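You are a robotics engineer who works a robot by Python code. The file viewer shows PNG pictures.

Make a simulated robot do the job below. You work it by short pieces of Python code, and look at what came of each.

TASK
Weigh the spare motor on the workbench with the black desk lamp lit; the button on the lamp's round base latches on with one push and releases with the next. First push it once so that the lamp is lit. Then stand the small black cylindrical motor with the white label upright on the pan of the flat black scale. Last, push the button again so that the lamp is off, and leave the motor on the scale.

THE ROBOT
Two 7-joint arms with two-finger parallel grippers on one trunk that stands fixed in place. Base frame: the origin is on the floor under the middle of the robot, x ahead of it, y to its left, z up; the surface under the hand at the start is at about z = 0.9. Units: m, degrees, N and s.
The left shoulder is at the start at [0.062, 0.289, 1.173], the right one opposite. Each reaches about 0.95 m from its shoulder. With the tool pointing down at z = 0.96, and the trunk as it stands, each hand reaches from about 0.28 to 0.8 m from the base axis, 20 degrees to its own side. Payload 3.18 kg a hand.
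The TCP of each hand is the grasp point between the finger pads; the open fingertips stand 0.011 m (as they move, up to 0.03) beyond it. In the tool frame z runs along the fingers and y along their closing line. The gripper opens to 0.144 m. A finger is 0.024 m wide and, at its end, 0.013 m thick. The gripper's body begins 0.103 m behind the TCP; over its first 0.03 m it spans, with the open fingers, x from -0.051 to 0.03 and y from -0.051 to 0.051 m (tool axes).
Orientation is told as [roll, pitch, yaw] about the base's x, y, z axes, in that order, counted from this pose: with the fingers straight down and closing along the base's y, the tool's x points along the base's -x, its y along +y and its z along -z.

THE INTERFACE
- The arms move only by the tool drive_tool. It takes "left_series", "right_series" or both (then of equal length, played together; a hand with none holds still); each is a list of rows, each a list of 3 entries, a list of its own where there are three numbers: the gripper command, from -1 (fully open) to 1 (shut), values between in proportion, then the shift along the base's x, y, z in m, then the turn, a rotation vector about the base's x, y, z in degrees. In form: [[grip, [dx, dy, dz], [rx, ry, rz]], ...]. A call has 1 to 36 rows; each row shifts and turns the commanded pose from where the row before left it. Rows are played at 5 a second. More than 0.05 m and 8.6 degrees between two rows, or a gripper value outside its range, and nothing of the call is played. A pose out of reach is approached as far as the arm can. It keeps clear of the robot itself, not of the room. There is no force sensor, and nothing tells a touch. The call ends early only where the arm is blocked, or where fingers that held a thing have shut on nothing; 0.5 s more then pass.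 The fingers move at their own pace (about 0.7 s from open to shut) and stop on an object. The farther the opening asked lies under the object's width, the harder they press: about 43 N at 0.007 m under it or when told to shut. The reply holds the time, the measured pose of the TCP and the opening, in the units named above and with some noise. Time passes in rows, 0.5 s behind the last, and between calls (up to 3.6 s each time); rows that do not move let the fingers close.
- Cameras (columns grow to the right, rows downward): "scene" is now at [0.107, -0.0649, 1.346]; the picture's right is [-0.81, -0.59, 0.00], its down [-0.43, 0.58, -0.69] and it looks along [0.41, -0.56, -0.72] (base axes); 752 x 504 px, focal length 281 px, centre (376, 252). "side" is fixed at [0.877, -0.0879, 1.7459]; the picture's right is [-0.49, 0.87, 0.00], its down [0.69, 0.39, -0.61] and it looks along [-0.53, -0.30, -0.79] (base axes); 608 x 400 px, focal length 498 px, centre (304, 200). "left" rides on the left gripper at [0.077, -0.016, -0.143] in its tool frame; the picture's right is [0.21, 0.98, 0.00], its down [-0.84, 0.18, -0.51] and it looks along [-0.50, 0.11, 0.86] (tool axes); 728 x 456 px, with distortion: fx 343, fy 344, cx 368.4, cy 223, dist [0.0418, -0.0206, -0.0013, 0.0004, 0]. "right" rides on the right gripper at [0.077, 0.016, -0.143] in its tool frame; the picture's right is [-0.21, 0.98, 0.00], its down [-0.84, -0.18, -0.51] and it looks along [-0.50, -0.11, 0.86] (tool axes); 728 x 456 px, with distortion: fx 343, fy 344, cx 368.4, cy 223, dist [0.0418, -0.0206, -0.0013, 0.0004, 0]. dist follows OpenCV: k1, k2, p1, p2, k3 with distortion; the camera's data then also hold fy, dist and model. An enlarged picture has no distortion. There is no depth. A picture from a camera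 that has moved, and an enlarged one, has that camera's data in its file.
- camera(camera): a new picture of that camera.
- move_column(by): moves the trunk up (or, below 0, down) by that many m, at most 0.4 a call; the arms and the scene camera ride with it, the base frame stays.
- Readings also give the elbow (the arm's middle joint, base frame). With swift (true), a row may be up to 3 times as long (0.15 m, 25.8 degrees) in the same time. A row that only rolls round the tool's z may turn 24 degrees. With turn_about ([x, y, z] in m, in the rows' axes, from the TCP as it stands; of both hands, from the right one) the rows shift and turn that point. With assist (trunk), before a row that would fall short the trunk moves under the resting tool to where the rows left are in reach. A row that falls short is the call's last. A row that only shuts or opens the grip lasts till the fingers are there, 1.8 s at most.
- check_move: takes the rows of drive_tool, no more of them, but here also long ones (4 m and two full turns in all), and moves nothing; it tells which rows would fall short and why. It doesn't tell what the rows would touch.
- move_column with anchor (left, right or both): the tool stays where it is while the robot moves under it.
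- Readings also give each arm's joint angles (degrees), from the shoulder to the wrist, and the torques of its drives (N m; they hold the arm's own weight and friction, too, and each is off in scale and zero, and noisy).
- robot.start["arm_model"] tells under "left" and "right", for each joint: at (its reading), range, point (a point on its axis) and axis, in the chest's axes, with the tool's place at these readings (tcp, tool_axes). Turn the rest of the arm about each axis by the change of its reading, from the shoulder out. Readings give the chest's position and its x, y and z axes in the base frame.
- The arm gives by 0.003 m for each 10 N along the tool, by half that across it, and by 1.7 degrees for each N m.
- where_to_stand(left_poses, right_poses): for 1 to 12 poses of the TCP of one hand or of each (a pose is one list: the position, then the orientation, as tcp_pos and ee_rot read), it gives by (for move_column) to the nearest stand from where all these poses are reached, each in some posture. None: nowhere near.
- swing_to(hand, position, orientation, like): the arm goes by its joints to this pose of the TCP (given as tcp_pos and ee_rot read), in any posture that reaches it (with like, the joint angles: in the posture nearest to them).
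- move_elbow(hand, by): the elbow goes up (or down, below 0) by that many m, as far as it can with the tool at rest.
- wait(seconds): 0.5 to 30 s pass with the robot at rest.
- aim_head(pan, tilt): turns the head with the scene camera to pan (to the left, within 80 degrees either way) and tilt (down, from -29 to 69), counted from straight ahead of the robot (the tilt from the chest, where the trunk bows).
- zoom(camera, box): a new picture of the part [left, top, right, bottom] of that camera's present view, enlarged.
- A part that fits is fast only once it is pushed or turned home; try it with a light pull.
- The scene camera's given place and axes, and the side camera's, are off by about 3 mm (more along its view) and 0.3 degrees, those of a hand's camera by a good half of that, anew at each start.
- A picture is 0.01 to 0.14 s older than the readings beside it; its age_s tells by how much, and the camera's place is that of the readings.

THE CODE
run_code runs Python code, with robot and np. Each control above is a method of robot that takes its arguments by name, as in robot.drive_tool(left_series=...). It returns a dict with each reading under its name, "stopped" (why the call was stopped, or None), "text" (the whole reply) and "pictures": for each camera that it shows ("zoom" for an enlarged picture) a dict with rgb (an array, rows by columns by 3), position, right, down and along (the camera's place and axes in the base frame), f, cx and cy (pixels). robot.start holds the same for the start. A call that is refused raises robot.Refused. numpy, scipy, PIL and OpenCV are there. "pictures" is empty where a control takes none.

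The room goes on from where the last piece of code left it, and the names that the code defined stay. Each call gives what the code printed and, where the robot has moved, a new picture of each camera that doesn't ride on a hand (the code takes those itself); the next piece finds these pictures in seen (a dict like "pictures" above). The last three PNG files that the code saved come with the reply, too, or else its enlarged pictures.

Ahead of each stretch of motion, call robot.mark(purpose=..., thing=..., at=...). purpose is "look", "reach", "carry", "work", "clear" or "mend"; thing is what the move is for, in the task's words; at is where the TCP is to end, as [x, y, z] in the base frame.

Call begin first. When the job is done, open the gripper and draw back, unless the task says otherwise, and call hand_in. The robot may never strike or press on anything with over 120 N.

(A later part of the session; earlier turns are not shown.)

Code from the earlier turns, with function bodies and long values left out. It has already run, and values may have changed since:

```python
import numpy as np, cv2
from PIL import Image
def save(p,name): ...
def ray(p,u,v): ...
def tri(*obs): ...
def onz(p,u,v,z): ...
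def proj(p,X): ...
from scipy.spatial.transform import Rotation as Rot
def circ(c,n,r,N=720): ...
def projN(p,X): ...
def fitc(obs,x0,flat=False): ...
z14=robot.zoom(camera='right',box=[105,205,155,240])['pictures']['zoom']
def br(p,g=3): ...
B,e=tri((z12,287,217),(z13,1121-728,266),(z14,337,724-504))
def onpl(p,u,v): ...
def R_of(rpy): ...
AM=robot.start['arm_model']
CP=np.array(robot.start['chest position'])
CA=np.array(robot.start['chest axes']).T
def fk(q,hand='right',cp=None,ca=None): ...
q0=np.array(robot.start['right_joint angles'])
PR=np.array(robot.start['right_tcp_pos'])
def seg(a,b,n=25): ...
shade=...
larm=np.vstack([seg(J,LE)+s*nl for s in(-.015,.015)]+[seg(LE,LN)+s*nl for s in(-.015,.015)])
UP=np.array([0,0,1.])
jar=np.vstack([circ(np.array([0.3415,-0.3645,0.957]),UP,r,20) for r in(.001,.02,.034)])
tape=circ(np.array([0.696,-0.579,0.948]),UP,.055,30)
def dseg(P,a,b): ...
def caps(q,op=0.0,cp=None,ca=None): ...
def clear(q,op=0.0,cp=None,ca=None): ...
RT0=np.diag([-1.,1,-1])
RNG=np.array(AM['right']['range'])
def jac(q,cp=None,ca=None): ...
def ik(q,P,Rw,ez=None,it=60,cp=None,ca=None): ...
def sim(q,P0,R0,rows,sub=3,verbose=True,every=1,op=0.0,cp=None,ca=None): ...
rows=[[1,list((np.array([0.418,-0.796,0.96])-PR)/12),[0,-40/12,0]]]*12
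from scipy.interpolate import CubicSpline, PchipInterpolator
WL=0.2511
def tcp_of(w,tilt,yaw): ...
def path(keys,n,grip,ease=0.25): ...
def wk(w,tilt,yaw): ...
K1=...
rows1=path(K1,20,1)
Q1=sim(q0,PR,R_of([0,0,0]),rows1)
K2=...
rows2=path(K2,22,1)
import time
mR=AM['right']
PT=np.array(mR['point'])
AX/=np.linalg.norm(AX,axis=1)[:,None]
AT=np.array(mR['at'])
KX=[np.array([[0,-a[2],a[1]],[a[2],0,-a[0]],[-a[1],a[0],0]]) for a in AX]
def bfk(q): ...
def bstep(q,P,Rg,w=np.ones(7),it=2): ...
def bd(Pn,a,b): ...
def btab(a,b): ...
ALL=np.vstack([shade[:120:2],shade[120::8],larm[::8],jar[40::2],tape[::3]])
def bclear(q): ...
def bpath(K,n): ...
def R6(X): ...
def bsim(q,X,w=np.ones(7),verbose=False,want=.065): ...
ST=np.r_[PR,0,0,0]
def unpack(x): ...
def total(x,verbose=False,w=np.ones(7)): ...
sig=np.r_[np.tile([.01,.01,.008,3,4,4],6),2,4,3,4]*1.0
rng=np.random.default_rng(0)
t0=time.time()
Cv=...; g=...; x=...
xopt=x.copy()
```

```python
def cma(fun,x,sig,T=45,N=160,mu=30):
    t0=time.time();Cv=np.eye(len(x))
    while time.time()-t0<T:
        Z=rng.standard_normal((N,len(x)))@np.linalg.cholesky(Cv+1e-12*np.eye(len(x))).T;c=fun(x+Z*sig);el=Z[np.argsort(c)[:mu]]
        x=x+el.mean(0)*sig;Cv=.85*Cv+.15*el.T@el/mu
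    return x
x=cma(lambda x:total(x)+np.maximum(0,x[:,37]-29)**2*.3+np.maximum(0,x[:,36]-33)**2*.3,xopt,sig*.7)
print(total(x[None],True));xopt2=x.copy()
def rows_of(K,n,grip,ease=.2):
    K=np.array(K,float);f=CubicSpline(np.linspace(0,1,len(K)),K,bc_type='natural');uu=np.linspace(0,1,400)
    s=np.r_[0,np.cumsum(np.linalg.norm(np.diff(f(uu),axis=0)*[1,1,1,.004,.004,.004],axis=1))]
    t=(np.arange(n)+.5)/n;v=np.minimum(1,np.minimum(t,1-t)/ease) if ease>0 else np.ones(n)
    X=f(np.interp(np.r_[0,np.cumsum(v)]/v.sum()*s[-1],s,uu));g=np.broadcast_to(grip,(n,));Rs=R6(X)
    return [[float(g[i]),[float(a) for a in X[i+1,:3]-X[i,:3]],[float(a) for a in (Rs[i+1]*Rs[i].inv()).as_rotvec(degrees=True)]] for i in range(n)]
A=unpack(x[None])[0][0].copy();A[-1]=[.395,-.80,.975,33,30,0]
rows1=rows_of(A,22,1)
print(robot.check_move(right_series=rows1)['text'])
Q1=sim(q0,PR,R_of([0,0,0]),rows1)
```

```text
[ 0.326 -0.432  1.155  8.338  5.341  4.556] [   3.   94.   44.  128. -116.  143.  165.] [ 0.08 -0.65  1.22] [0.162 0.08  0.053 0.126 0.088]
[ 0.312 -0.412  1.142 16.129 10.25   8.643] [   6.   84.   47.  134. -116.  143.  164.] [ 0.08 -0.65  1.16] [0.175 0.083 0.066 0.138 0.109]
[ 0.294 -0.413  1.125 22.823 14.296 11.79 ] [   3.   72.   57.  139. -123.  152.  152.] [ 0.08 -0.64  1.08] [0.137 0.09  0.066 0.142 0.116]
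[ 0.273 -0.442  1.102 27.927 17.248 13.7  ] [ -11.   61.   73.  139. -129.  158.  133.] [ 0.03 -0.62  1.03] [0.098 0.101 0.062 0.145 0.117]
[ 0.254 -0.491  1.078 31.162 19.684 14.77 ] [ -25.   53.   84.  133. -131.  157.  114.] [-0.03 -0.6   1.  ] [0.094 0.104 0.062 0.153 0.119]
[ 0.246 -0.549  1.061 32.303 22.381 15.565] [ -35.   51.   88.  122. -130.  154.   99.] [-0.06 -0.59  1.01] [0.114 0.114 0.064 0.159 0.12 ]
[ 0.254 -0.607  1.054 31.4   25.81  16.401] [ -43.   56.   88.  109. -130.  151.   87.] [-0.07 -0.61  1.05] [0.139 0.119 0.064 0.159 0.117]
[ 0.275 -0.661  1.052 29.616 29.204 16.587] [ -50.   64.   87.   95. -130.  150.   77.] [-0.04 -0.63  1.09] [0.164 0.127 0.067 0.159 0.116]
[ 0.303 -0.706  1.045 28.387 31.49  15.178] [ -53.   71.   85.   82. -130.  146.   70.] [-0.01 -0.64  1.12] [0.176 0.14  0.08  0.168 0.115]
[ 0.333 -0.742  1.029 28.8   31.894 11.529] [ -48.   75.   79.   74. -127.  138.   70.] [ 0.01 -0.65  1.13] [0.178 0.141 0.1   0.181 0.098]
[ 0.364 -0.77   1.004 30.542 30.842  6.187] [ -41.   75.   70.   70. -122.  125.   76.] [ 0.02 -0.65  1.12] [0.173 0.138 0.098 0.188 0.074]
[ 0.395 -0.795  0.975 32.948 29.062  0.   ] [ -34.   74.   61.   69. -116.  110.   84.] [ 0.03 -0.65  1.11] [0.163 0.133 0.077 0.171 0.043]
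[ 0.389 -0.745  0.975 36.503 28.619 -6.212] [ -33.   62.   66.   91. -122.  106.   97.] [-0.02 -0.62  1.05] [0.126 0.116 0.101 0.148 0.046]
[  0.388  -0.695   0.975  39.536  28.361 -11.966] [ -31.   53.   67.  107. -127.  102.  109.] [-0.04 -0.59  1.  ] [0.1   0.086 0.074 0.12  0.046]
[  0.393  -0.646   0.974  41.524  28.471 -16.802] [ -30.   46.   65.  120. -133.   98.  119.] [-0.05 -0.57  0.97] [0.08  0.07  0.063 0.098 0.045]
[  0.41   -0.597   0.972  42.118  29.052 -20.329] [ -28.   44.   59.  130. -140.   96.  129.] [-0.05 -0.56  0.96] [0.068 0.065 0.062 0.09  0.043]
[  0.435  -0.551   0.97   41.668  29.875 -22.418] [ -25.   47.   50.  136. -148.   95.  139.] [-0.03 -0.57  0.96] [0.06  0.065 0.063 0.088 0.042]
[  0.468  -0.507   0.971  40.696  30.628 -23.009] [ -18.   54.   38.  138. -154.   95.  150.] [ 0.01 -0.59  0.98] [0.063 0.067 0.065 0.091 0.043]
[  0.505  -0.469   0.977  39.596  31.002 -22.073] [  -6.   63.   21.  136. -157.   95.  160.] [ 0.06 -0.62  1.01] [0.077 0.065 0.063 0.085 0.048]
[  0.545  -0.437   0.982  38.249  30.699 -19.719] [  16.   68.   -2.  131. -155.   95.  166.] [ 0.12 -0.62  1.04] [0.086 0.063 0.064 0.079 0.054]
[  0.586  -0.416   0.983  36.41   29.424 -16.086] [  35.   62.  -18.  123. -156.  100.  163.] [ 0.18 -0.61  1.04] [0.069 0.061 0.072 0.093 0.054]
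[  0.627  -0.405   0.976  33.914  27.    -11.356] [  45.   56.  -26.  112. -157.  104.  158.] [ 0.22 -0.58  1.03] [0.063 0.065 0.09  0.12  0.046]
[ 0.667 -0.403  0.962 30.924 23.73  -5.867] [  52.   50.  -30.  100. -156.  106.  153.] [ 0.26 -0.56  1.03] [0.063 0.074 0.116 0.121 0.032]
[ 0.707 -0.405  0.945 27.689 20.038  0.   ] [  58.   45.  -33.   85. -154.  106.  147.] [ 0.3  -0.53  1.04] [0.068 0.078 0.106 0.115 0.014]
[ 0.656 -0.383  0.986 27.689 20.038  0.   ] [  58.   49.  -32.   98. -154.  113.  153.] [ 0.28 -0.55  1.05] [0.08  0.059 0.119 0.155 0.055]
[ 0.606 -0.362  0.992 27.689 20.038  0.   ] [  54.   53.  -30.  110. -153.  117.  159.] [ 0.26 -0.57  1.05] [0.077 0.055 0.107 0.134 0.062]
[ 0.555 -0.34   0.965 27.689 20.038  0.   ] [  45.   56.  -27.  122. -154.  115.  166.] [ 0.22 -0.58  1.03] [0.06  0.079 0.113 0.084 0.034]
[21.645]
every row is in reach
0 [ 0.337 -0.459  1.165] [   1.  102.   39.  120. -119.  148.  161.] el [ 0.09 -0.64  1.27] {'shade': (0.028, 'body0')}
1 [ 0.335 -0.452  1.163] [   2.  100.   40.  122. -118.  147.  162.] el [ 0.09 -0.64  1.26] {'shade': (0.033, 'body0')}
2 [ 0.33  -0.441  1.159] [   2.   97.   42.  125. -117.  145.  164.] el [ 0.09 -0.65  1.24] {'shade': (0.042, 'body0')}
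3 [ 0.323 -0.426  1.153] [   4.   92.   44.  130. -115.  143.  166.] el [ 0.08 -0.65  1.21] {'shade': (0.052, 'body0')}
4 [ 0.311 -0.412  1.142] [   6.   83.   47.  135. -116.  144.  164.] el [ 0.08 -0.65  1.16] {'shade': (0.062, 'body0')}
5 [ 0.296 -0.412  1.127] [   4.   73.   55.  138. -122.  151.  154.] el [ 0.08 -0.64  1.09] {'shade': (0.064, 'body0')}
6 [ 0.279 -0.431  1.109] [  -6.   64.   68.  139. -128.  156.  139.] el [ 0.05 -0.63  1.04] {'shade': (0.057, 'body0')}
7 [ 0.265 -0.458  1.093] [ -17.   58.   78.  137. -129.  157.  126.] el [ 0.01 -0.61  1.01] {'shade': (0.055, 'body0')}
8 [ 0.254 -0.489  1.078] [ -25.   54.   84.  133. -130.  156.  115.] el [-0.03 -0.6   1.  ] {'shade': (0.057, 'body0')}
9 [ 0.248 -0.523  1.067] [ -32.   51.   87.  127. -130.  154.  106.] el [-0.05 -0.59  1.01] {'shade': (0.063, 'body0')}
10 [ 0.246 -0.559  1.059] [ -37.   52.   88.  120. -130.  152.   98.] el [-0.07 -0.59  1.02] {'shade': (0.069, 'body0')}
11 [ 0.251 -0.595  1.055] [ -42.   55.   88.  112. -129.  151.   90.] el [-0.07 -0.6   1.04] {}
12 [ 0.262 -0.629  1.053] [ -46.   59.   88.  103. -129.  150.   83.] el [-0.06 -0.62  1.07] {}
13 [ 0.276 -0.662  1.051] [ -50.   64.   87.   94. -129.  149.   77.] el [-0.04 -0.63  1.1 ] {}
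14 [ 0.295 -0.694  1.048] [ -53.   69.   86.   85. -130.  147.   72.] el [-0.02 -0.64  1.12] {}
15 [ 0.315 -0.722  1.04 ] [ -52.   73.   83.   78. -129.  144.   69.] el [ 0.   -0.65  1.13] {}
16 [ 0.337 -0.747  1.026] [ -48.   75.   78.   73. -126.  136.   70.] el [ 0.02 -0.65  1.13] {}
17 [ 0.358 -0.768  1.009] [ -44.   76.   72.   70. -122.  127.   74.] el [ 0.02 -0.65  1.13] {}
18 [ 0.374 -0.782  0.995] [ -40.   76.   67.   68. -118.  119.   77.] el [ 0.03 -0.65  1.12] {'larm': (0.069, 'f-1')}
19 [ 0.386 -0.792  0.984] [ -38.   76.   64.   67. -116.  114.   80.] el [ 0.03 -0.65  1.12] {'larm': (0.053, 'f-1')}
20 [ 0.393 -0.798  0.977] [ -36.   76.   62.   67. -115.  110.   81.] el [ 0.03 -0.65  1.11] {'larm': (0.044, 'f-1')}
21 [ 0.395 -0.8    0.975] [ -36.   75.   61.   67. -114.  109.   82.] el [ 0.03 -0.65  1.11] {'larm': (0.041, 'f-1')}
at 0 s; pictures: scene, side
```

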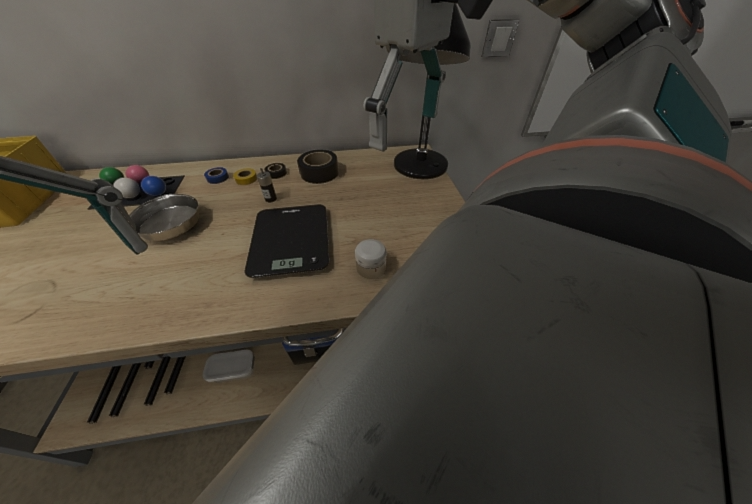

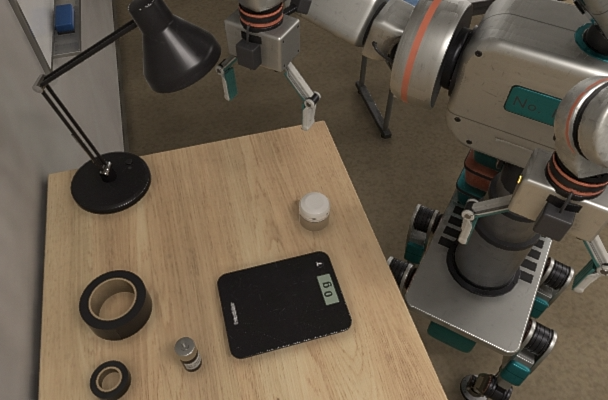

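```python
def pseg(P,a,b):
    d=b-a;t=np.clip(((P-a)*d).sum(1)/(d*d).sum(1),0,1);return np.linalg.norm(P-a-t[:,None]*d,axis=1)
def bself(q):
    p,R,pts,ax=bfk(q);cam=p+R@np.array([.083,.016,-.153])
    return np.stack([pseg(cam,pts[:,4]-.08*ax[:,4],pts[:,5])-.05-.025,pseg(cam,pts[:,2],pts[:,3])-.065-.025],1)
print(np.round(bself(np.array([q0]+Q1)).T,3))
_bclear=bclear
def bclear(q): return np.c_[_bclear(q),bself(q)]
def bsim(q,X,w=np.ones(7),verbose=False,want=.06):
    cost=np.zeros(len(q))
    for i in range(1,X.shape[1]):
        q=bstep(q,X[:,i,:3],R6(X[:,i]).as_matrix()@RT0,w)
        m=np.minimum(q-RNG[:,0],RNG[:,1]-q);cost+=(np.maximum(0,8-m)**2).sum(1)*.01
        if i%2==0:
            c=bclear(q);cost+=((np.maximum(0,np.array([want,want,want,.05,.045,.03,.04])-c)*100)**2).sum(1)*.3
            if verbose: print(np.round(X[0,i],3),np.round(q[0]),np.round(bfk(q)[2][0,3],2),np.round(c[0],3))
    D=np.diff(X,axis=1)*[1,1,1,.005,.005,.005];n=D.shape[1]
    cost+=(D**2).sum((1,2))*n*15+(np.diff(D,axis=1)**2).sum((1,2))*n**3*.15
    return q,cost
x=cma(lambda x:total(x)+np.maximum(0,x[:,37]-29)**2*.3+np.maximum(0,x[:,36]-33)**2*.3,xopt2,sig*.8)
print(total(x[None],True));xopt3=x.copy()
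```

```text
[[ 0.022  0.022  0.023  0.024  0.025  0.023  0.016  0.003 -0.01  -0.019 -0.022 -0.019 -0.014 -0.007  0.001  0.008  0.016  0.024  0.032  0.038  0.041  0.043  0.044]
 [ 0.118  0.117  0.113  0.104  0.092  0.074  0.059  0.057  0.067  0.086  0.107  0.126  0.141  0.149  0.157  0.166  0.176  0.188  0.2    0.211  0.218  0.223  0.225]]
[ 0.355 -0.442  1.15   5.287  9.291 -3.037] [  -4.  102.   43.  125. -116.  137.  163.] [ 0.1  -0.64  1.27] [0.15  0.075 0.053 0.115 0.082 0.022 0.109]
[ 0.371 -0.427  1.13  10.962 17.398 -5.971] [  -7.  100.   45.  131. -115.  128.  165.] [ 0.1  -0.64  1.25] [0.148 0.069 0.062 0.114 0.098 0.025 0.103]
[ 0.388 -0.421  1.099 17.411 23.136 -8.701] [  -9.   94.   45.  136. -120.  120.  167.] [ 0.09 -0.65  1.22] [0.154 0.058 0.065 0.111 0.11  0.028 0.102]
[  0.405  -0.429   1.058  24.754  25.757 -11.079] [ -11.   83.   42.  142. -131.  116.  165.] [ 0.08 -0.65  1.14] [0.184 0.052 0.058 0.118 0.089 0.029 0.11 ]
[  0.418  -0.45    1.015  32.038  26.252 -12.775] [ -17.   68.   43.  144. -143.  112.  158.] [ 0.04 -0.63  1.06] [0.121 0.056 0.053 0.14  0.078 0.027 0.129]
[  0.422  -0.484   0.983  38.039  26.047 -13.414] [ -22.   54.   47.  142. -146.  105.  148.] [-0.   -0.6   0.99] [0.075 0.058 0.056 0.118 0.054 0.029 0.155]
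[  0.413  -0.53    0.971  41.78   26.27  -12.748] [ -25.   46.   54.  136. -141.  101.  137.] [-0.03 -0.57  0.96] [0.06  0.061 0.059 0.096 0.042 0.032 0.177]
[  0.399  -0.583   0.973  43.264  26.85  -11.032] [ -27.   45.   61.  127. -133.  101.  125.] [-0.05 -0.56  0.96] [0.067 0.061 0.058 0.095 0.044 0.033 0.194]
[ 0.387 -0.639  0.978 42.736 27.415 -8.646] [ -29.   48.   66.  116. -127.  103.  114.] [-0.05 -0.58  0.98] [0.084 0.072 0.062 0.106 0.05  0.034 0.203]
[ 0.384 -0.692  0.98  40.498 27.677 -5.924] [ -31.   55.   68.  103. -123.  106.  104.] [-0.04 -0.6   1.01] [0.106 0.095 0.077 0.128 0.051 0.035 0.206]
[ 0.388 -0.744  0.979 37.083 27.682 -3.01 ] [ -33.   63.   66.   88. -121.  108.   96.] [-0.01 -0.63  1.05] [0.13  0.123 0.104 0.153 0.049 0.038 0.211]
[ 0.395 -0.795  0.975 33.08  27.558  0.   ] [ -34.   73.   61.   70. -117.  109.   86.] [ 0.03 -0.64  1.1 ] [0.16  0.134 0.078 0.172 0.043 0.042 0.22 ]
[ 0.393 -0.746  0.975 36.828 26.946 -4.665] [ -32.   62.   66.   90. -122.  106.   98.] [-0.01 -0.62  1.05] [0.127 0.117 0.102 0.147 0.046 0.038 0.213]
[ 0.393 -0.697  0.975 40.09  26.493 -9.086] [ -31.   54.   66.  105. -126.  102.  109.] [-0.04 -0.6   1.01] [0.102 0.086 0.073 0.12  0.046 0.037 0.21 ]
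[  0.399  -0.648   0.974  42.384  26.358 -13.021] [ -29.   48.   64.  118. -131.   99.  119.] [-0.05 -0.58  0.98] [0.081 0.067 0.06  0.099 0.046 0.037 0.209]
[  0.413  -0.6     0.972  43.372  26.649 -16.233] [ -27.   45.   59.  127. -137.   96.  129.] [-0.04 -0.57  0.96] [0.067 0.06  0.057 0.091 0.044 0.037 0.203]
[  0.435  -0.554   0.971  43.316  27.261 -18.517] [ -24.   47.   51.  134. -144.   95.  139.] [-0.03 -0.57  0.96] [0.059 0.061 0.059 0.088 0.042 0.037 0.195]
[  0.464  -0.511   0.972  42.629  28.04  -19.676] [ -19.   52.   40.  137. -151.   94.  149.] [ 0.   -0.59  0.97] [0.059 0.063 0.061 0.09  0.044 0.038 0.19 ]
[  0.501  -0.473   0.979  41.638  28.797 -19.539] [  -8.   60.   25.  136. -154.   94.  160.] [ 0.05 -0.61  1.  ] [0.071 0.06  0.058 0.089 0.05  0.04  0.194]
[  0.543  -0.442   0.985  40.337  29.206 -18.042] [  11.   67.    4.  131. -154.   93.  167.] [ 0.11 -0.62  1.04] [0.082 0.058 0.057 0.08  0.057 0.043 0.204]
[  0.585  -0.42    0.987  38.635  28.909 -15.144] [  31.   63.  -15.  123. -154.   97.  164.] [ 0.17 -0.61  1.04] [0.069 0.057 0.064 0.093 0.058 0.04  0.207]
[  0.627  -0.408   0.979  36.484  27.667 -10.895] [  42.   57.  -23.  113. -154.  100.  158.] [ 0.21 -0.59  1.03] [0.06  0.061 0.08  0.118 0.049 0.036 0.206]
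[ 0.667 -0.405  0.964 34.007 25.715 -5.687] [  49.   52.  -27.  101. -152.  101.  152.] [ 0.25 -0.56  1.03] [0.058 0.071 0.104 0.115 0.034 0.033 0.202]
[ 0.707 -0.405  0.945 31.366 23.407  0.   ] [  55.   46.  -30.   87. -150.  101.  146.] [ 0.29 -0.54  1.03] [0.061 0.07  0.101 0.105 0.015 0.032 0.2  ]
[ 0.656 -0.383  0.986 31.366 23.407  0.   ] [  54.   51.  -29.  100. -150.  108.  152.] [ 0.27 -0.56  1.04] [0.072 0.057 0.105 0.146 0.055 0.028 0.191]
[ 0.606 -0.362  0.992 31.366 23.407  0.   ] [  50.   55.  -27.  112. -149.  110.  158.] [ 0.24 -0.58  1.04] [0.071 0.054 0.093 0.126 0.062 0.028 0.189]
[ 0.555 -0.34   0.965 31.366 23.407  0.   ] [  40.   57.  -23.  123. -150.  108.  165.] [ 0.21 -0.59  1.03] [0.055 0.074 0.103 0.075 0.035 0.033 0.185]
[23.0498]
at 0 s; pictures: none, as the robot has not moved
```

```python
def bsim(q,X,w=np.ones(7),verbose=False,want=.06):
    cost=np.zeros(len(q))
    for i in range(1,X.shape[1]):
        q=bstep(q,X[:,i,:3],R6(X[:,i]).as_matrix()@RT0,w)
        m=np.minimum(q-RNG[:,0],RNG[:,1]-q);cost+=(np.maximum(0,9-m)**2).sum(1)*.01+(np.maximum(0,5-m)**2).sum(1)*.5
        if i%2==0:
            c=bclear(q);cost+=((np.maximum(0,np.array([want,want,want,.05,.045,.03,.04])-c)*100)**2).sum(1)*.3
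            if verbose: print(np.round(X[0,i],3),np.round(q[0]),np.round(bfk(q)[2][0,3],2),np.round(c[0],3))
    D=np.diff(X,axis=1)*[1,1,1,.005,.005,.005];n=D.shape[1]
    cost+=(D**2).sum((1,2))*n*15+(np.diff(D,axis=1)**2).sum((1,2))*n**3*.15
    return q,cost
x=cma(lambda x:total(x)+np.maximum(0,x[:,37]-29)**2*.3+np.maximum(0,x[:,36]-33)**2*.3,xopt3,sig*.6,T=35)
xopt4=x.copy();print(x[36:])
A=unpack(x[None])[0][0].copy();A[-1]=[.395,-.80,.975,33,28,0]
rows1=rows_of(A,22,1)
print(robot.check_move(right_series=rows1)['text'])
Q1=sim(q0,PR,R_of([0,0,0]),rows1)
print(np.round(bself(np.array([q0]+Q1)).T,3))
for w in ([3,3,3,1,1,1,1],[1,1,1,1,3,3,3]):
    print(w);bsim(q0[None],bpath(A[None],24),np.array(w,float),True)
```

```text
[33.1314 28.6247 33.1013 25.5015]
every row is in reach
0 [ 0.34  -0.46   1.165] [   1.  103.   39.  120. -119.  147.  160.] el [ 0.09 -0.64  1.27] {'shade': (0.029, 'body0')}
1 [ 0.343 -0.456  1.163] [  -1.  104.   40.  121. -118.  145.  161.] el [ 0.09 -0.64  1.28] {'shade': (0.036, 'body0')}
2 [ 0.349 -0.45   1.158] [  -2.  104.   41.  123. -117.  141.  161.] el [ 0.1  -0.64  1.28] {'shade': (0.049, 'body0')}
3 [ 0.359 -0.442  1.15 ] [  -5.  105.   43.  127. -117.  136.  162.] el [ 0.1  -0.63  1.28] {'shade': (0.056, 'body2')}
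4 [ 0.373 -0.437  1.134] [  -7.  104.   44.  131. -119.  130.  163.] el [ 0.1  -0.64  1.28] {'shade': (0.06, 'body2')}
5 [ 0.391 -0.437  1.111] [  -9.  101.   43.  134. -123.  124.  164.] el [ 0.1  -0.64  1.26] {'shade': (0.058, 'fore')}
6 [ 0.409 -0.443  1.085] [ -11.   98.   41.  137. -128.  119.  165.] el [ 0.1  -0.65  1.24] {'shade': (0.045, 'fore')}
7 [ 0.427 -0.453  1.057] [ -14.   94.   38.  139. -135.  114.  166.] el [ 0.1  -0.65  1.21] {'shade': (0.033, 'fore')}
8 [ 0.443 -0.466  1.029] [ -16.   88.   35.  139. -143.  109.  165.] el [ 0.09 -0.65  1.17] {'shade': (0.031, 'fore')}
9 [ 0.456 -0.484  1.001] [ -19.   80.   34.  139. -151.  105.  162.] el [ 0.07 -0.65  1.12] {'shade': (0.04, 'fore')}
10 [ 0.461 -0.508  0.978] [ -22.   69.   37.  139. -156.  101.  157.] el [ 0.04 -0.63  1.06] {'shade': (0.047, 'fore')}
11 [ 0.451 -0.537  0.968] [ -26.   58.   44.  138. -155.   96.  149.] el [-0.01 -0.61  1.01] {'shade': (0.052, 'fore')}
12 [ 0.434 -0.568  0.968] [ -28.   50.   51.  135. -149.   93.  140.] el [-0.03 -0.58  0.98] {'shade': (0.053, 'fore'), 'table': (0.065, 'elbow')}
13 [ 0.417 -0.6    0.972] [ -29.   46.   58.  131. -142.   93.  132.] el [-0.05 -0.57  0.97] {'shade': (0.053, 'fore'), 'table': (0.064, 'elbow')}
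14 [ 0.405 -0.635  0.975] [ -30.   47.   63.  124. -135.   94.  124.] el [-0.05 -0.57  0.98] {'shade': (0.055, 'fore'), 'table': (0.069, 'elbow')}
15 [ 0.398 -0.67   0.977] [ -31.   50.   66.  115. -129.   96.  116.] el [-0.05 -0.58  0.99] {'shade': (0.062, 'fore')}
16 [ 0.395 -0.704  0.977] [ -33.   55.   67.  105. -125.   99.  109.] el [-0.04 -0.6   1.02] {}
17 [ 0.394 -0.739  0.977] [ -34.   61.   67.   94. -121.  102.  101.] el [-0.02 -0.62  1.05] {}
18 [ 0.394 -0.766  0.976] [ -35.   66.   66.   83. -119.  105.   94.] el [-0.   -0.63  1.07] {'larm': (0.055, 'f-1')}
19 [ 0.395 -0.785  0.975] [ -36.   71.   64.   75. -116.  107.   89.] el [ 0.01 -0.64  1.09] {'larm': (0.045, 'f-1')}
20 [ 0.395 -0.796  0.975] [ -36.   74.   63.   70. -115.  108.   86.] el [ 0.02 -0.65  1.11] {'larm': (0.042, 'f-1')}
21 [ 0.395 -0.8    0.975] [ -37.   75.   62.   68. -114.  108.   85.] el [ 0.03 -0.65  1.11] {'larm': (0.041, 'f-1')}
[[0.022 0.021 0.021 0.021 0.021 0.023 0.025 0.028 0.03  0.032 0.034 0.035 0.036 0.038 0.04  0.04  0.04  0.04  0.04  0.041 0.042 0.043 0.043]
 [0.118 0.118 0.115 0.111 0.106 0.103 0.105 0.114 0.127 0.143 0.161 0.176 0.189 0.198 0.206 0.213 0.216 0.216 0.217 0.219 0.221 0.222 0.223]]
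[3, 3, 3, 1, 1, 1, 1]
[ 0.352 -0.448  1.156  3.613  8.847 -5.093] [  -1.  105.   40.  124. -116.  139.  162.] [ 0.09 -0.63  1.29] [0.154 0.083 0.054 0.117 0.08  0.021 0.11 ]
[  0.368  -0.438   1.14    7.426  16.962 -10.14 ] [  -3.  105.   40.  129. -116.  130.  164.] [ 0.1  -0.63  1.29] [0.151 0.082 0.065 0.118 0.093 0.023 0.104]
[  0.391  -0.437   1.112  11.638  23.611 -15.094] [  -5.  102.   39.  134. -121.  122.  165.] [ 0.1  -0.64  1.27] [0.147 0.068 0.065 0.109 0.102 0.027 0.106]
[  0.42   -0.449   1.068  16.411  28.233 -19.814] [  -8.   96.   34.  138. -132.  115.  166.] [ 0.1  -0.65  1.22] [0.149 0.045 0.062 0.104 0.112 0.03  0.122]
[  0.447  -0.471   1.021  21.738  30.957 -23.772] [ -12.   85.   30.  139. -146.  109.  164.] [ 0.08 -0.65  1.15] [0.176 0.04  0.056 0.121 0.091 0.032 0.147]
[  0.461  -0.5     0.984  27.575  32.082 -26.344] [ -16.   70.   31.  139. -158.  106.  155.] [ 0.05 -0.64  1.06] [0.126 0.053 0.051 0.124 0.055 0.03  0.167]
[  0.452  -0.533   0.969  33.645  31.951 -26.99 ] [ -21.   56.   40.  138. -159.  102.  145.] [ 0.01 -0.6   0.99] [0.077 0.059 0.057 0.103 0.04  0.031 0.181]
[  0.431  -0.572   0.969  38.746  31.07  -25.509] [ -23.   47.   51.  135. -152.   98.  135.] [-0.03 -0.57  0.96] [0.056 0.06  0.058 0.091 0.04  0.034 0.193]
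[  0.41   -0.619   0.974  41.445  29.985 -21.779] [ -24.   44.   60.  127. -142.   99.  123.] [-0.04 -0.56  0.95] [0.056 0.061 0.058 0.093 0.046 0.035 0.203]
[  0.398  -0.674   0.977  40.761  29.132 -15.834] [ -25.   48.   64.  114. -135.  104.  111.] [-0.03 -0.58  0.97] [0.069 0.07  0.063 0.107 0.048 0.035 0.206]
[ 0.394 -0.735  0.977 37.519 28.509 -8.312] [ -25.   58.   64.   95. -130.  110.   98.] [-0.01 -0.61  1.02] [0.102 0.105 0.092 0.14  0.047 0.035 0.207]
[ 0.395 -0.8    0.975 33.    28.     0.   ] [ -25.   73.   57.   68. -123.  114.   82.] [ 0.04 -0.64  1.09] [0.151 0.135 0.078 0.172 0.042 0.04  0.216]
[1, 1, 1, 1, 3, 3, 3]
[ 0.352 -0.448  1.156  3.613  8.847 -5.093] [  -6.  104.   45.  124. -119.  142.  161.] [ 0.1  -0.64  1.28] [0.148 0.078 0.054 0.117 0.08  0.02  0.109]
[  0.368  -0.438   1.14    7.426  16.962 -10.14 ] [ -11.  103.   50.  129. -120.  135.  161.] [ 0.11 -0.64  1.27] [0.14  0.074 0.065 0.118 0.093 0.021 0.102]
[  0.391  -0.437   1.112  11.638  23.611 -15.094] [ -16.  100.   51.  134. -125.  127.  163.] [ 0.11 -0.64  1.25] [0.137 0.06  0.065 0.109 0.102 0.023 0.103]
[  0.42   -0.449   1.068  16.411  28.233 -19.814] [ -22.   95.   49.  138. -134.  117.  164.] [ 0.1  -0.65  1.21] [0.146 0.042 0.062 0.104 0.112 0.028 0.12 ]
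[  0.447  -0.471   1.021  21.738  30.957 -23.772] [ -27.   87.   44.  139. -144.  107.  166.] [ 0.08 -0.65  1.16] [0.176 0.04  0.056 0.121 0.091 0.034 0.15 ]
[  0.461  -0.5     0.984  27.575  32.082 -26.344] [ -30.   76.   42.  139. -152.   98.  163.] [ 0.04 -0.65  1.1 ] [0.159 0.053 0.051 0.124 0.055 0.039 0.178]
[  0.452  -0.533   0.969  33.645  31.951 -26.99 ] [ -32.   63.   46.  138. -153.   91.  155.] [-0.01 -0.62  1.04] [0.121 0.059 0.057 0.103 0.04  0.041 0.194]
[  0.431  -0.572   0.969  38.746  31.07  -25.509] [ -35.   52.   55.  135. -145.   87.  144.] [-0.05 -0.59  1.  ] [0.104 0.06  0.058 0.091 0.04  0.043 0.207]
[  0.41   -0.619   0.974  41.445  29.985 -21.779] [ -37.   49.   63.  127. -133.   86.  133.] [-0.07 -0.58  1.  ] [0.108 0.061 0.058 0.093 0.046 0.045 0.22 ]
[  0.398  -0.674   0.977  40.761  29.132 -15.834] [ -41.   53.   69.  114. -121.   88.  120.] [-0.07 -0.6   1.03] [0.123 0.07  0.063 0.107 0.048 0.046 0.229]
[ 0.394 -0.735  0.977 37.519 28.509 -8.312] [ -46.   62.   71.   95. -112.   93.  105.] [-0.04 -0.62  1.07] [0.15  0.105 0.092 0.14  0.047 0.046 0.229]
[ 0.395 -0.8    0.975 33.    28.     0.   ] [ -53.   76.   71.   68. -104.  102.   87.] [ 0.02 -0.65  1.13] [0.182 0.135 0.078 0.172 0.042 0.047 0.232]
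at 0 s; pictures: scene, side
```

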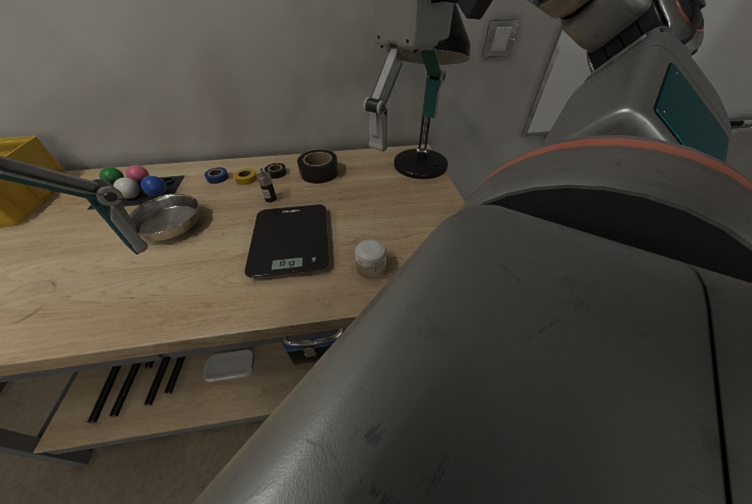

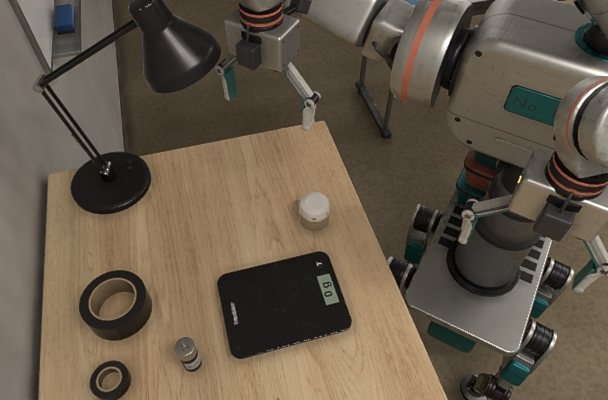

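```python
def show(r):
    print('stopped',r['stopped'])
    for k in ('t','right_tcp_pos','right_ee_rot','right_opening','right_joint angles','right_joint torques','right_elbow','chest position','chest axes'): print(k,r.get(k))
robot.mark(purpose='reach',thing="button on the lamp's round base",at=[.395,-.80,.975])
r=robot.drive_tool(right_series=rows1);show(r)
h1=robot.camera(camera='right')['pictures']['right'];save(h1,'h1.png')
s1=robot.zoom(camera='side',box=[90,115,190,190])['pictures']['zoom'];save(s1,'s1.png')
c1=robot.zoom(camera='scene',box=[395,125,475,185])['pictures']['zoom'];save(c1,'c1.png')
```

```text
stopped None
t 4.9
right_tcp_pos [0.3957, -0.8001, 0.9742]
right_ee_rot [0.1, -33.0, 28.1]
right_opening 0.0
right_joint angles [-35.7, 74.2, 62.0, 68.7, -115.4, 109.0, 84.4]
right_joint torques [4.77, 21.75, 8.01, 3.76, 0.66, 0.07, -0.05]
right_elbow [0.0283, -0.6463, 1.1062]
chest position [0.0416, 0.0006, 1.1748]
chest axes [[0.9982, 0.0, -0.06], [0.0, 1.0, 0.0], [0.06, 0.0, 0.9982]]
at 5 s; pictures: scene, side, h1.png, s1.png, c1.png
```

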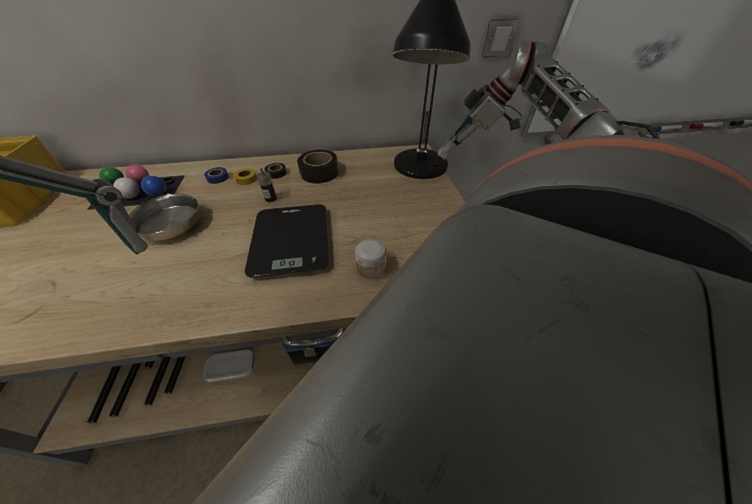

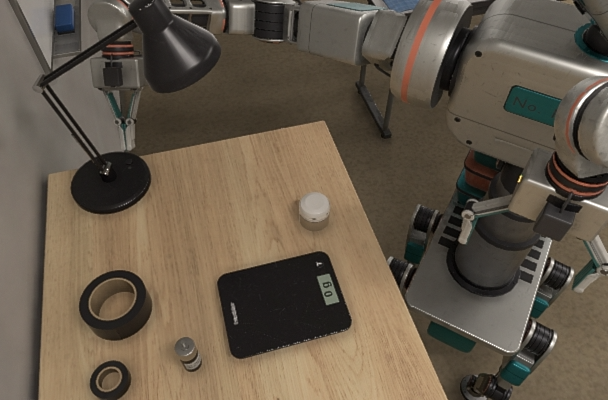

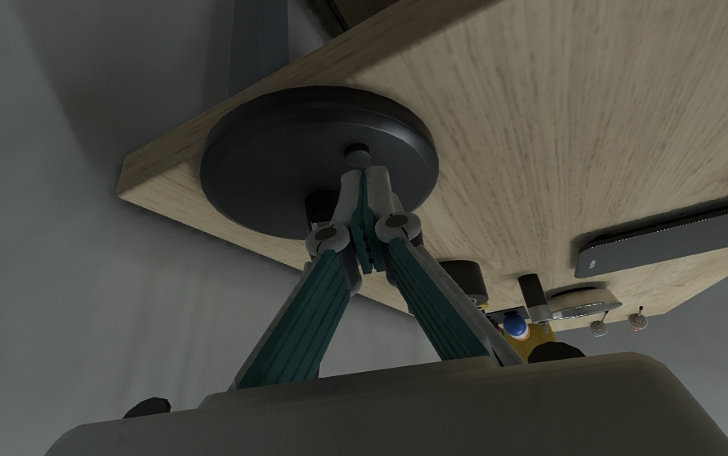

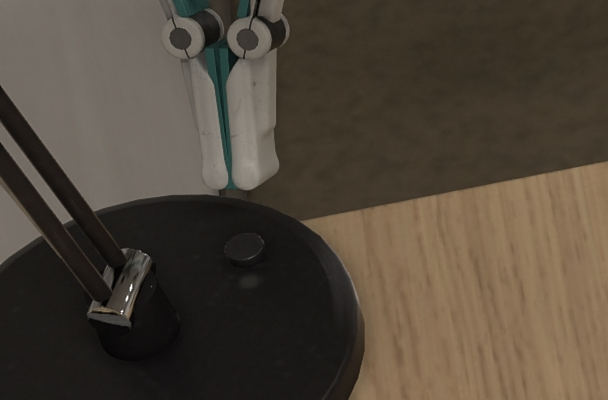

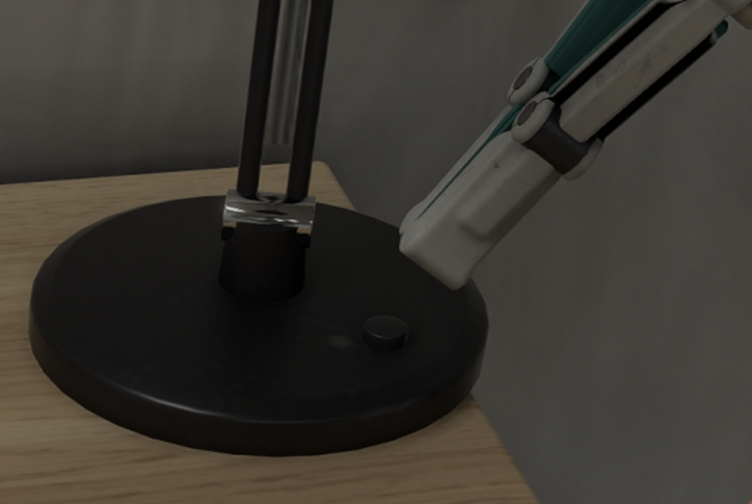

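```python
def toolR(r): return R_of(r['right_ee_rot']).as_matrix()@RT0
P1=np.array(r['right_tcp_pos']);R1=toolR(r);r1=r
hz=robot.zoom(camera='right',box=[315,130,415,195])['pictures']['zoom']
def overlay(p,lines,g=2):
    im=br(p,g).copy()
    for X,col in lines:
        uv=projN(p,np.array(X));cv2.polylines(im,[np.round(uv*16).astype(np.int32)],False,col,1,cv2.LINE_AA,4)
    return im
tip=[P1+R1@np.array(v) for v in [(.012,.013,.03),(.012,-.013,.03),(-.012,-.013,.03),(-.012,.013,.03),(.012,.013,.03)]]
L=[(tip,(255,0,0)),(circ(B,UP,.008,40),(0,255,0))]
for p,n in((hz,'a.png'),(s1,'b.png'),(c1,'c.png')): Image.fromarray(overlay(p,L)).save(n)
```

```text
at 5 s; pictures: a.png, b.png, c.png
```

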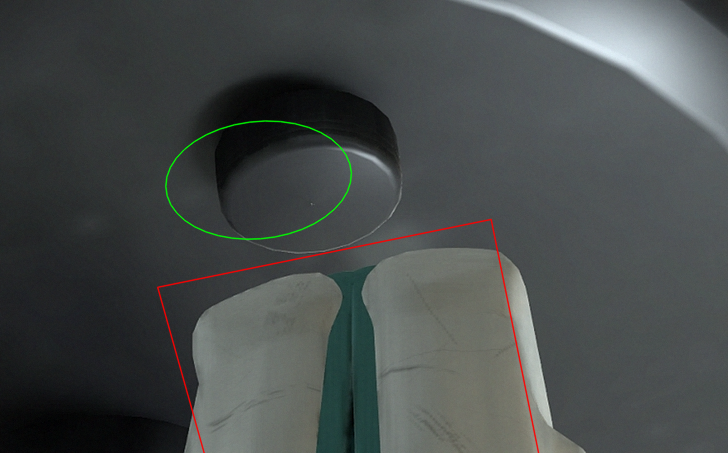

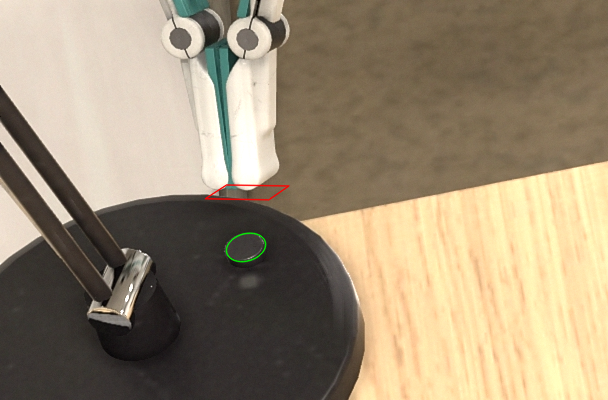

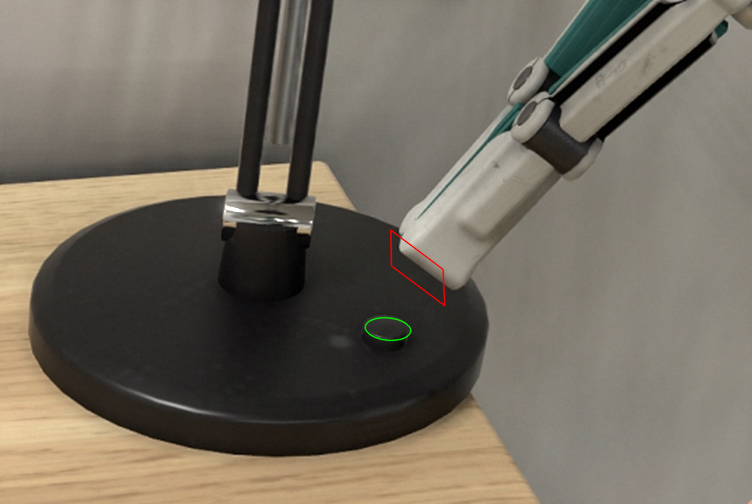

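```python
Brel,e=tri((s1,243.5+8,246+9),(c1,385-10,326+13),(hz,311-22,200-16));print(Brel,e)
print(tri((s1,243.5+8,246+9),(c1,385-10,326+13)))
print('hand only',tri((z14,337,220),(hz,311,200)))
print('abs',tri((s1,243.5,246),(c1,385,326)))
tc=P1+R1@np.array([0,0,.03]);a=proj(s1,tc);b=proj(c1,tc);print('tip delta',tri((s1,a[0]-8,a[1]-9),(c1,b[0]+10,b[1]-13))[0]-tc)
edge=P1+R1@np.array([.012,0,.03]);print('edge',edge,'need',Brel-edge, 'tool z',R1[:,2])
```

```text
[ 0.4204 -0.7916  0.9197] [0.0007, 0.0009, 0.0006]
(array([ 0.4202, -0.7911,  0.9198]), [0.0007, 0.0007])
hand only (array([ 0.4161, -0.7916,  0.9249]), [0.0003, 0.0003])
abs (array([ 0.4193, -0.7953,  0.9228]), [0.0003, 0.0003])
tip delta [-0.0009 -0.0041  0.0029]
edge [ 0.4012 -0.7971  0.9425] need [ 0.0192  0.0055 -0.0228] tool z [ 0.4796  0.2581 -0.8387]
at 5 s; pictures: none, as the robot has not moved
```

```python
CMD=np.array([.395,-.80,.975])
d=np.array([0.419,-0.792,0.9135])-edge
rowsP=[[1,[d[0]*.35,d[1]*.35,-.003],[0,0,0]],[1,[d[0]*.45,d[1]*.45,-.005],[0,0,0]],[1,[d[0]*.2,d[1]*.2,-.005],[0,0,0]]]+[[1,[0,0,(d[2]+.013)/5],[0,0,0]]]*5
PRESS=CMD+d;print(PRESS)
robot.mark(purpose='work',thing="button on the lamp's round base",at=[float(a) for a in PRESS])
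r=robot.drive_tool(right_series=rowsP);show(r);rp1=r
p=robot.zoom(camera='right',box=[315,130,415,195])['pictures']['zoom'];Image.fromarray(br(p,2)).save('a.png')
p=robot.zoom(camera='scene',box=[395,125,475,185])['pictures']['zoom'];Image.fromarray(br(p,2)).save('c.png')
```

```text
[ 0.4128 -0.7949  0.946 ]
stopped None
t 6.8
right_tcp_pos [0.4127, -0.7939, 0.9506]
right_ee_rot [-0.3, -33.1, 28.1]
right_opening 0.0
right_joint angles [-32.8, 74.7, 54.8, 68.4, -111.2, 102.7, 87.0]
right_joint torques [3.29, 18.95, 5.61, 3.34, 0.3, 0.13, -0.17]
right_elbow [0.0346, -0.6467, 1.1047]
chest position [0.041, 0.0011, 1.175]
chest axes [[0.9982, 0.0, -0.0593], [0.0, 1.0, -0.0005], [0.0593, 0.0005, 0.9982]]
at 7 s; pictures: scene, side, a.png, c.png
```

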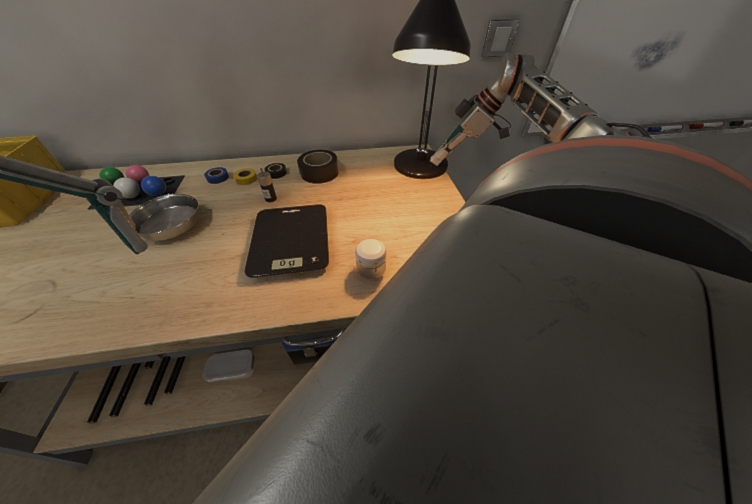

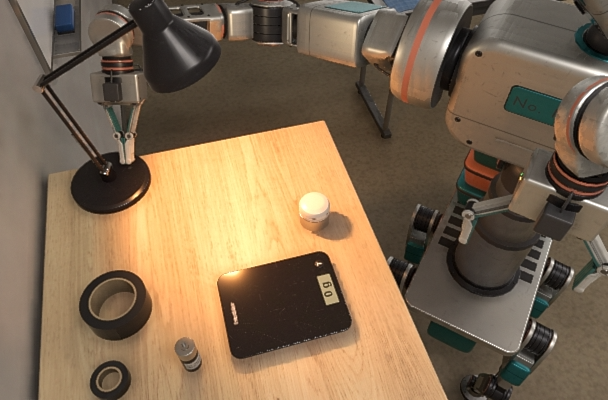

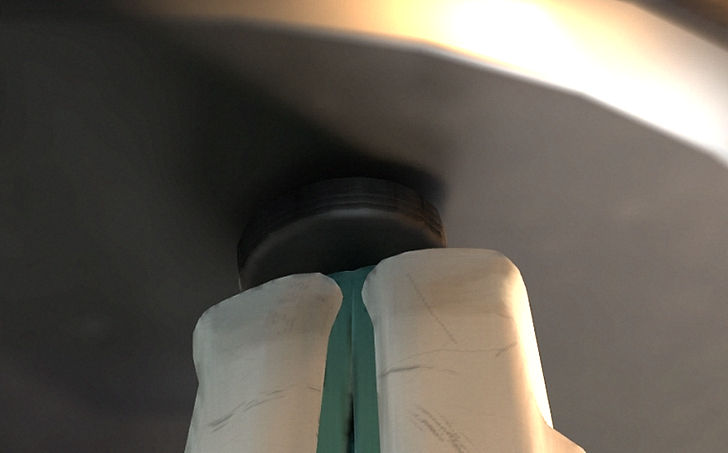

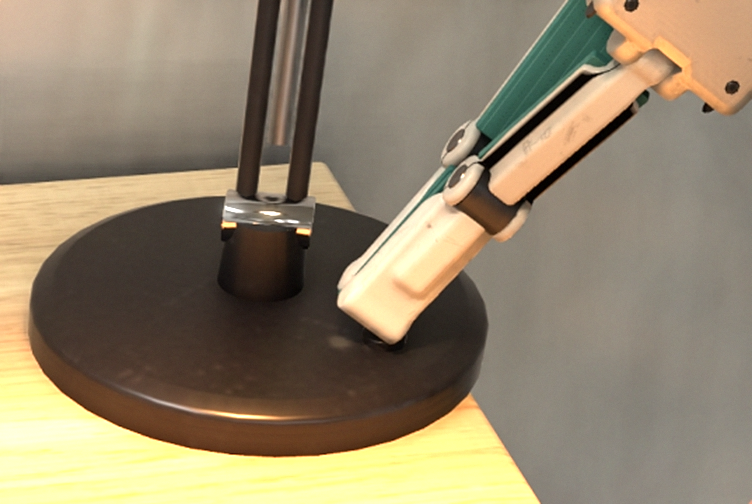

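```python
qn=np.array(rp1['right_joint angles'])
def caplines(p,q):
    out=[]
    for n,(a,b,rr) in caps(q).items():
        if n not in('upper','fore','wrist','cam'):continue
        rr={'upper':.07,'fore':.058,'wrist':.06,'cam':.028}[n]
        for c in seg(a,b,4): out.append((circ(c,c-p['position'],rr,30),(0,255,0)))
    return out
shl=[(shade[i*40:(i+1)*40],(255,0,0)) for i in range(8)]
p=robot.zoom(camera='scene',box=[380,0,680,190])['pictures']['zoom'];Image.fromarray(overlay(p,caplines(p,qn)+shl,1.3)).save('a.png')
p=robot.zoom(camera='side',box=[70,0,400,200])['pictures']['zoom'];Image.fromarray(overlay(p,caplines(p,qn)+shl,1.2)).save('b.png')
hm=robot.zoom(camera='right',box=[490,260,600,380])['pictures']['zoom']
M=np.array([.7069,-.4046,0])
def motl(M,z0=.898,z1=.972): return [(circ(M*[1,1,0]+[0,0,z],UP,.0157,40),(0,255,0)) for z in(z0,z1)]
Image.fromarray(overlay(hm,motl(M),1.3)).save('c.png')
```

```text
at 7 s; pictures: a.png, b.png, c.png
```

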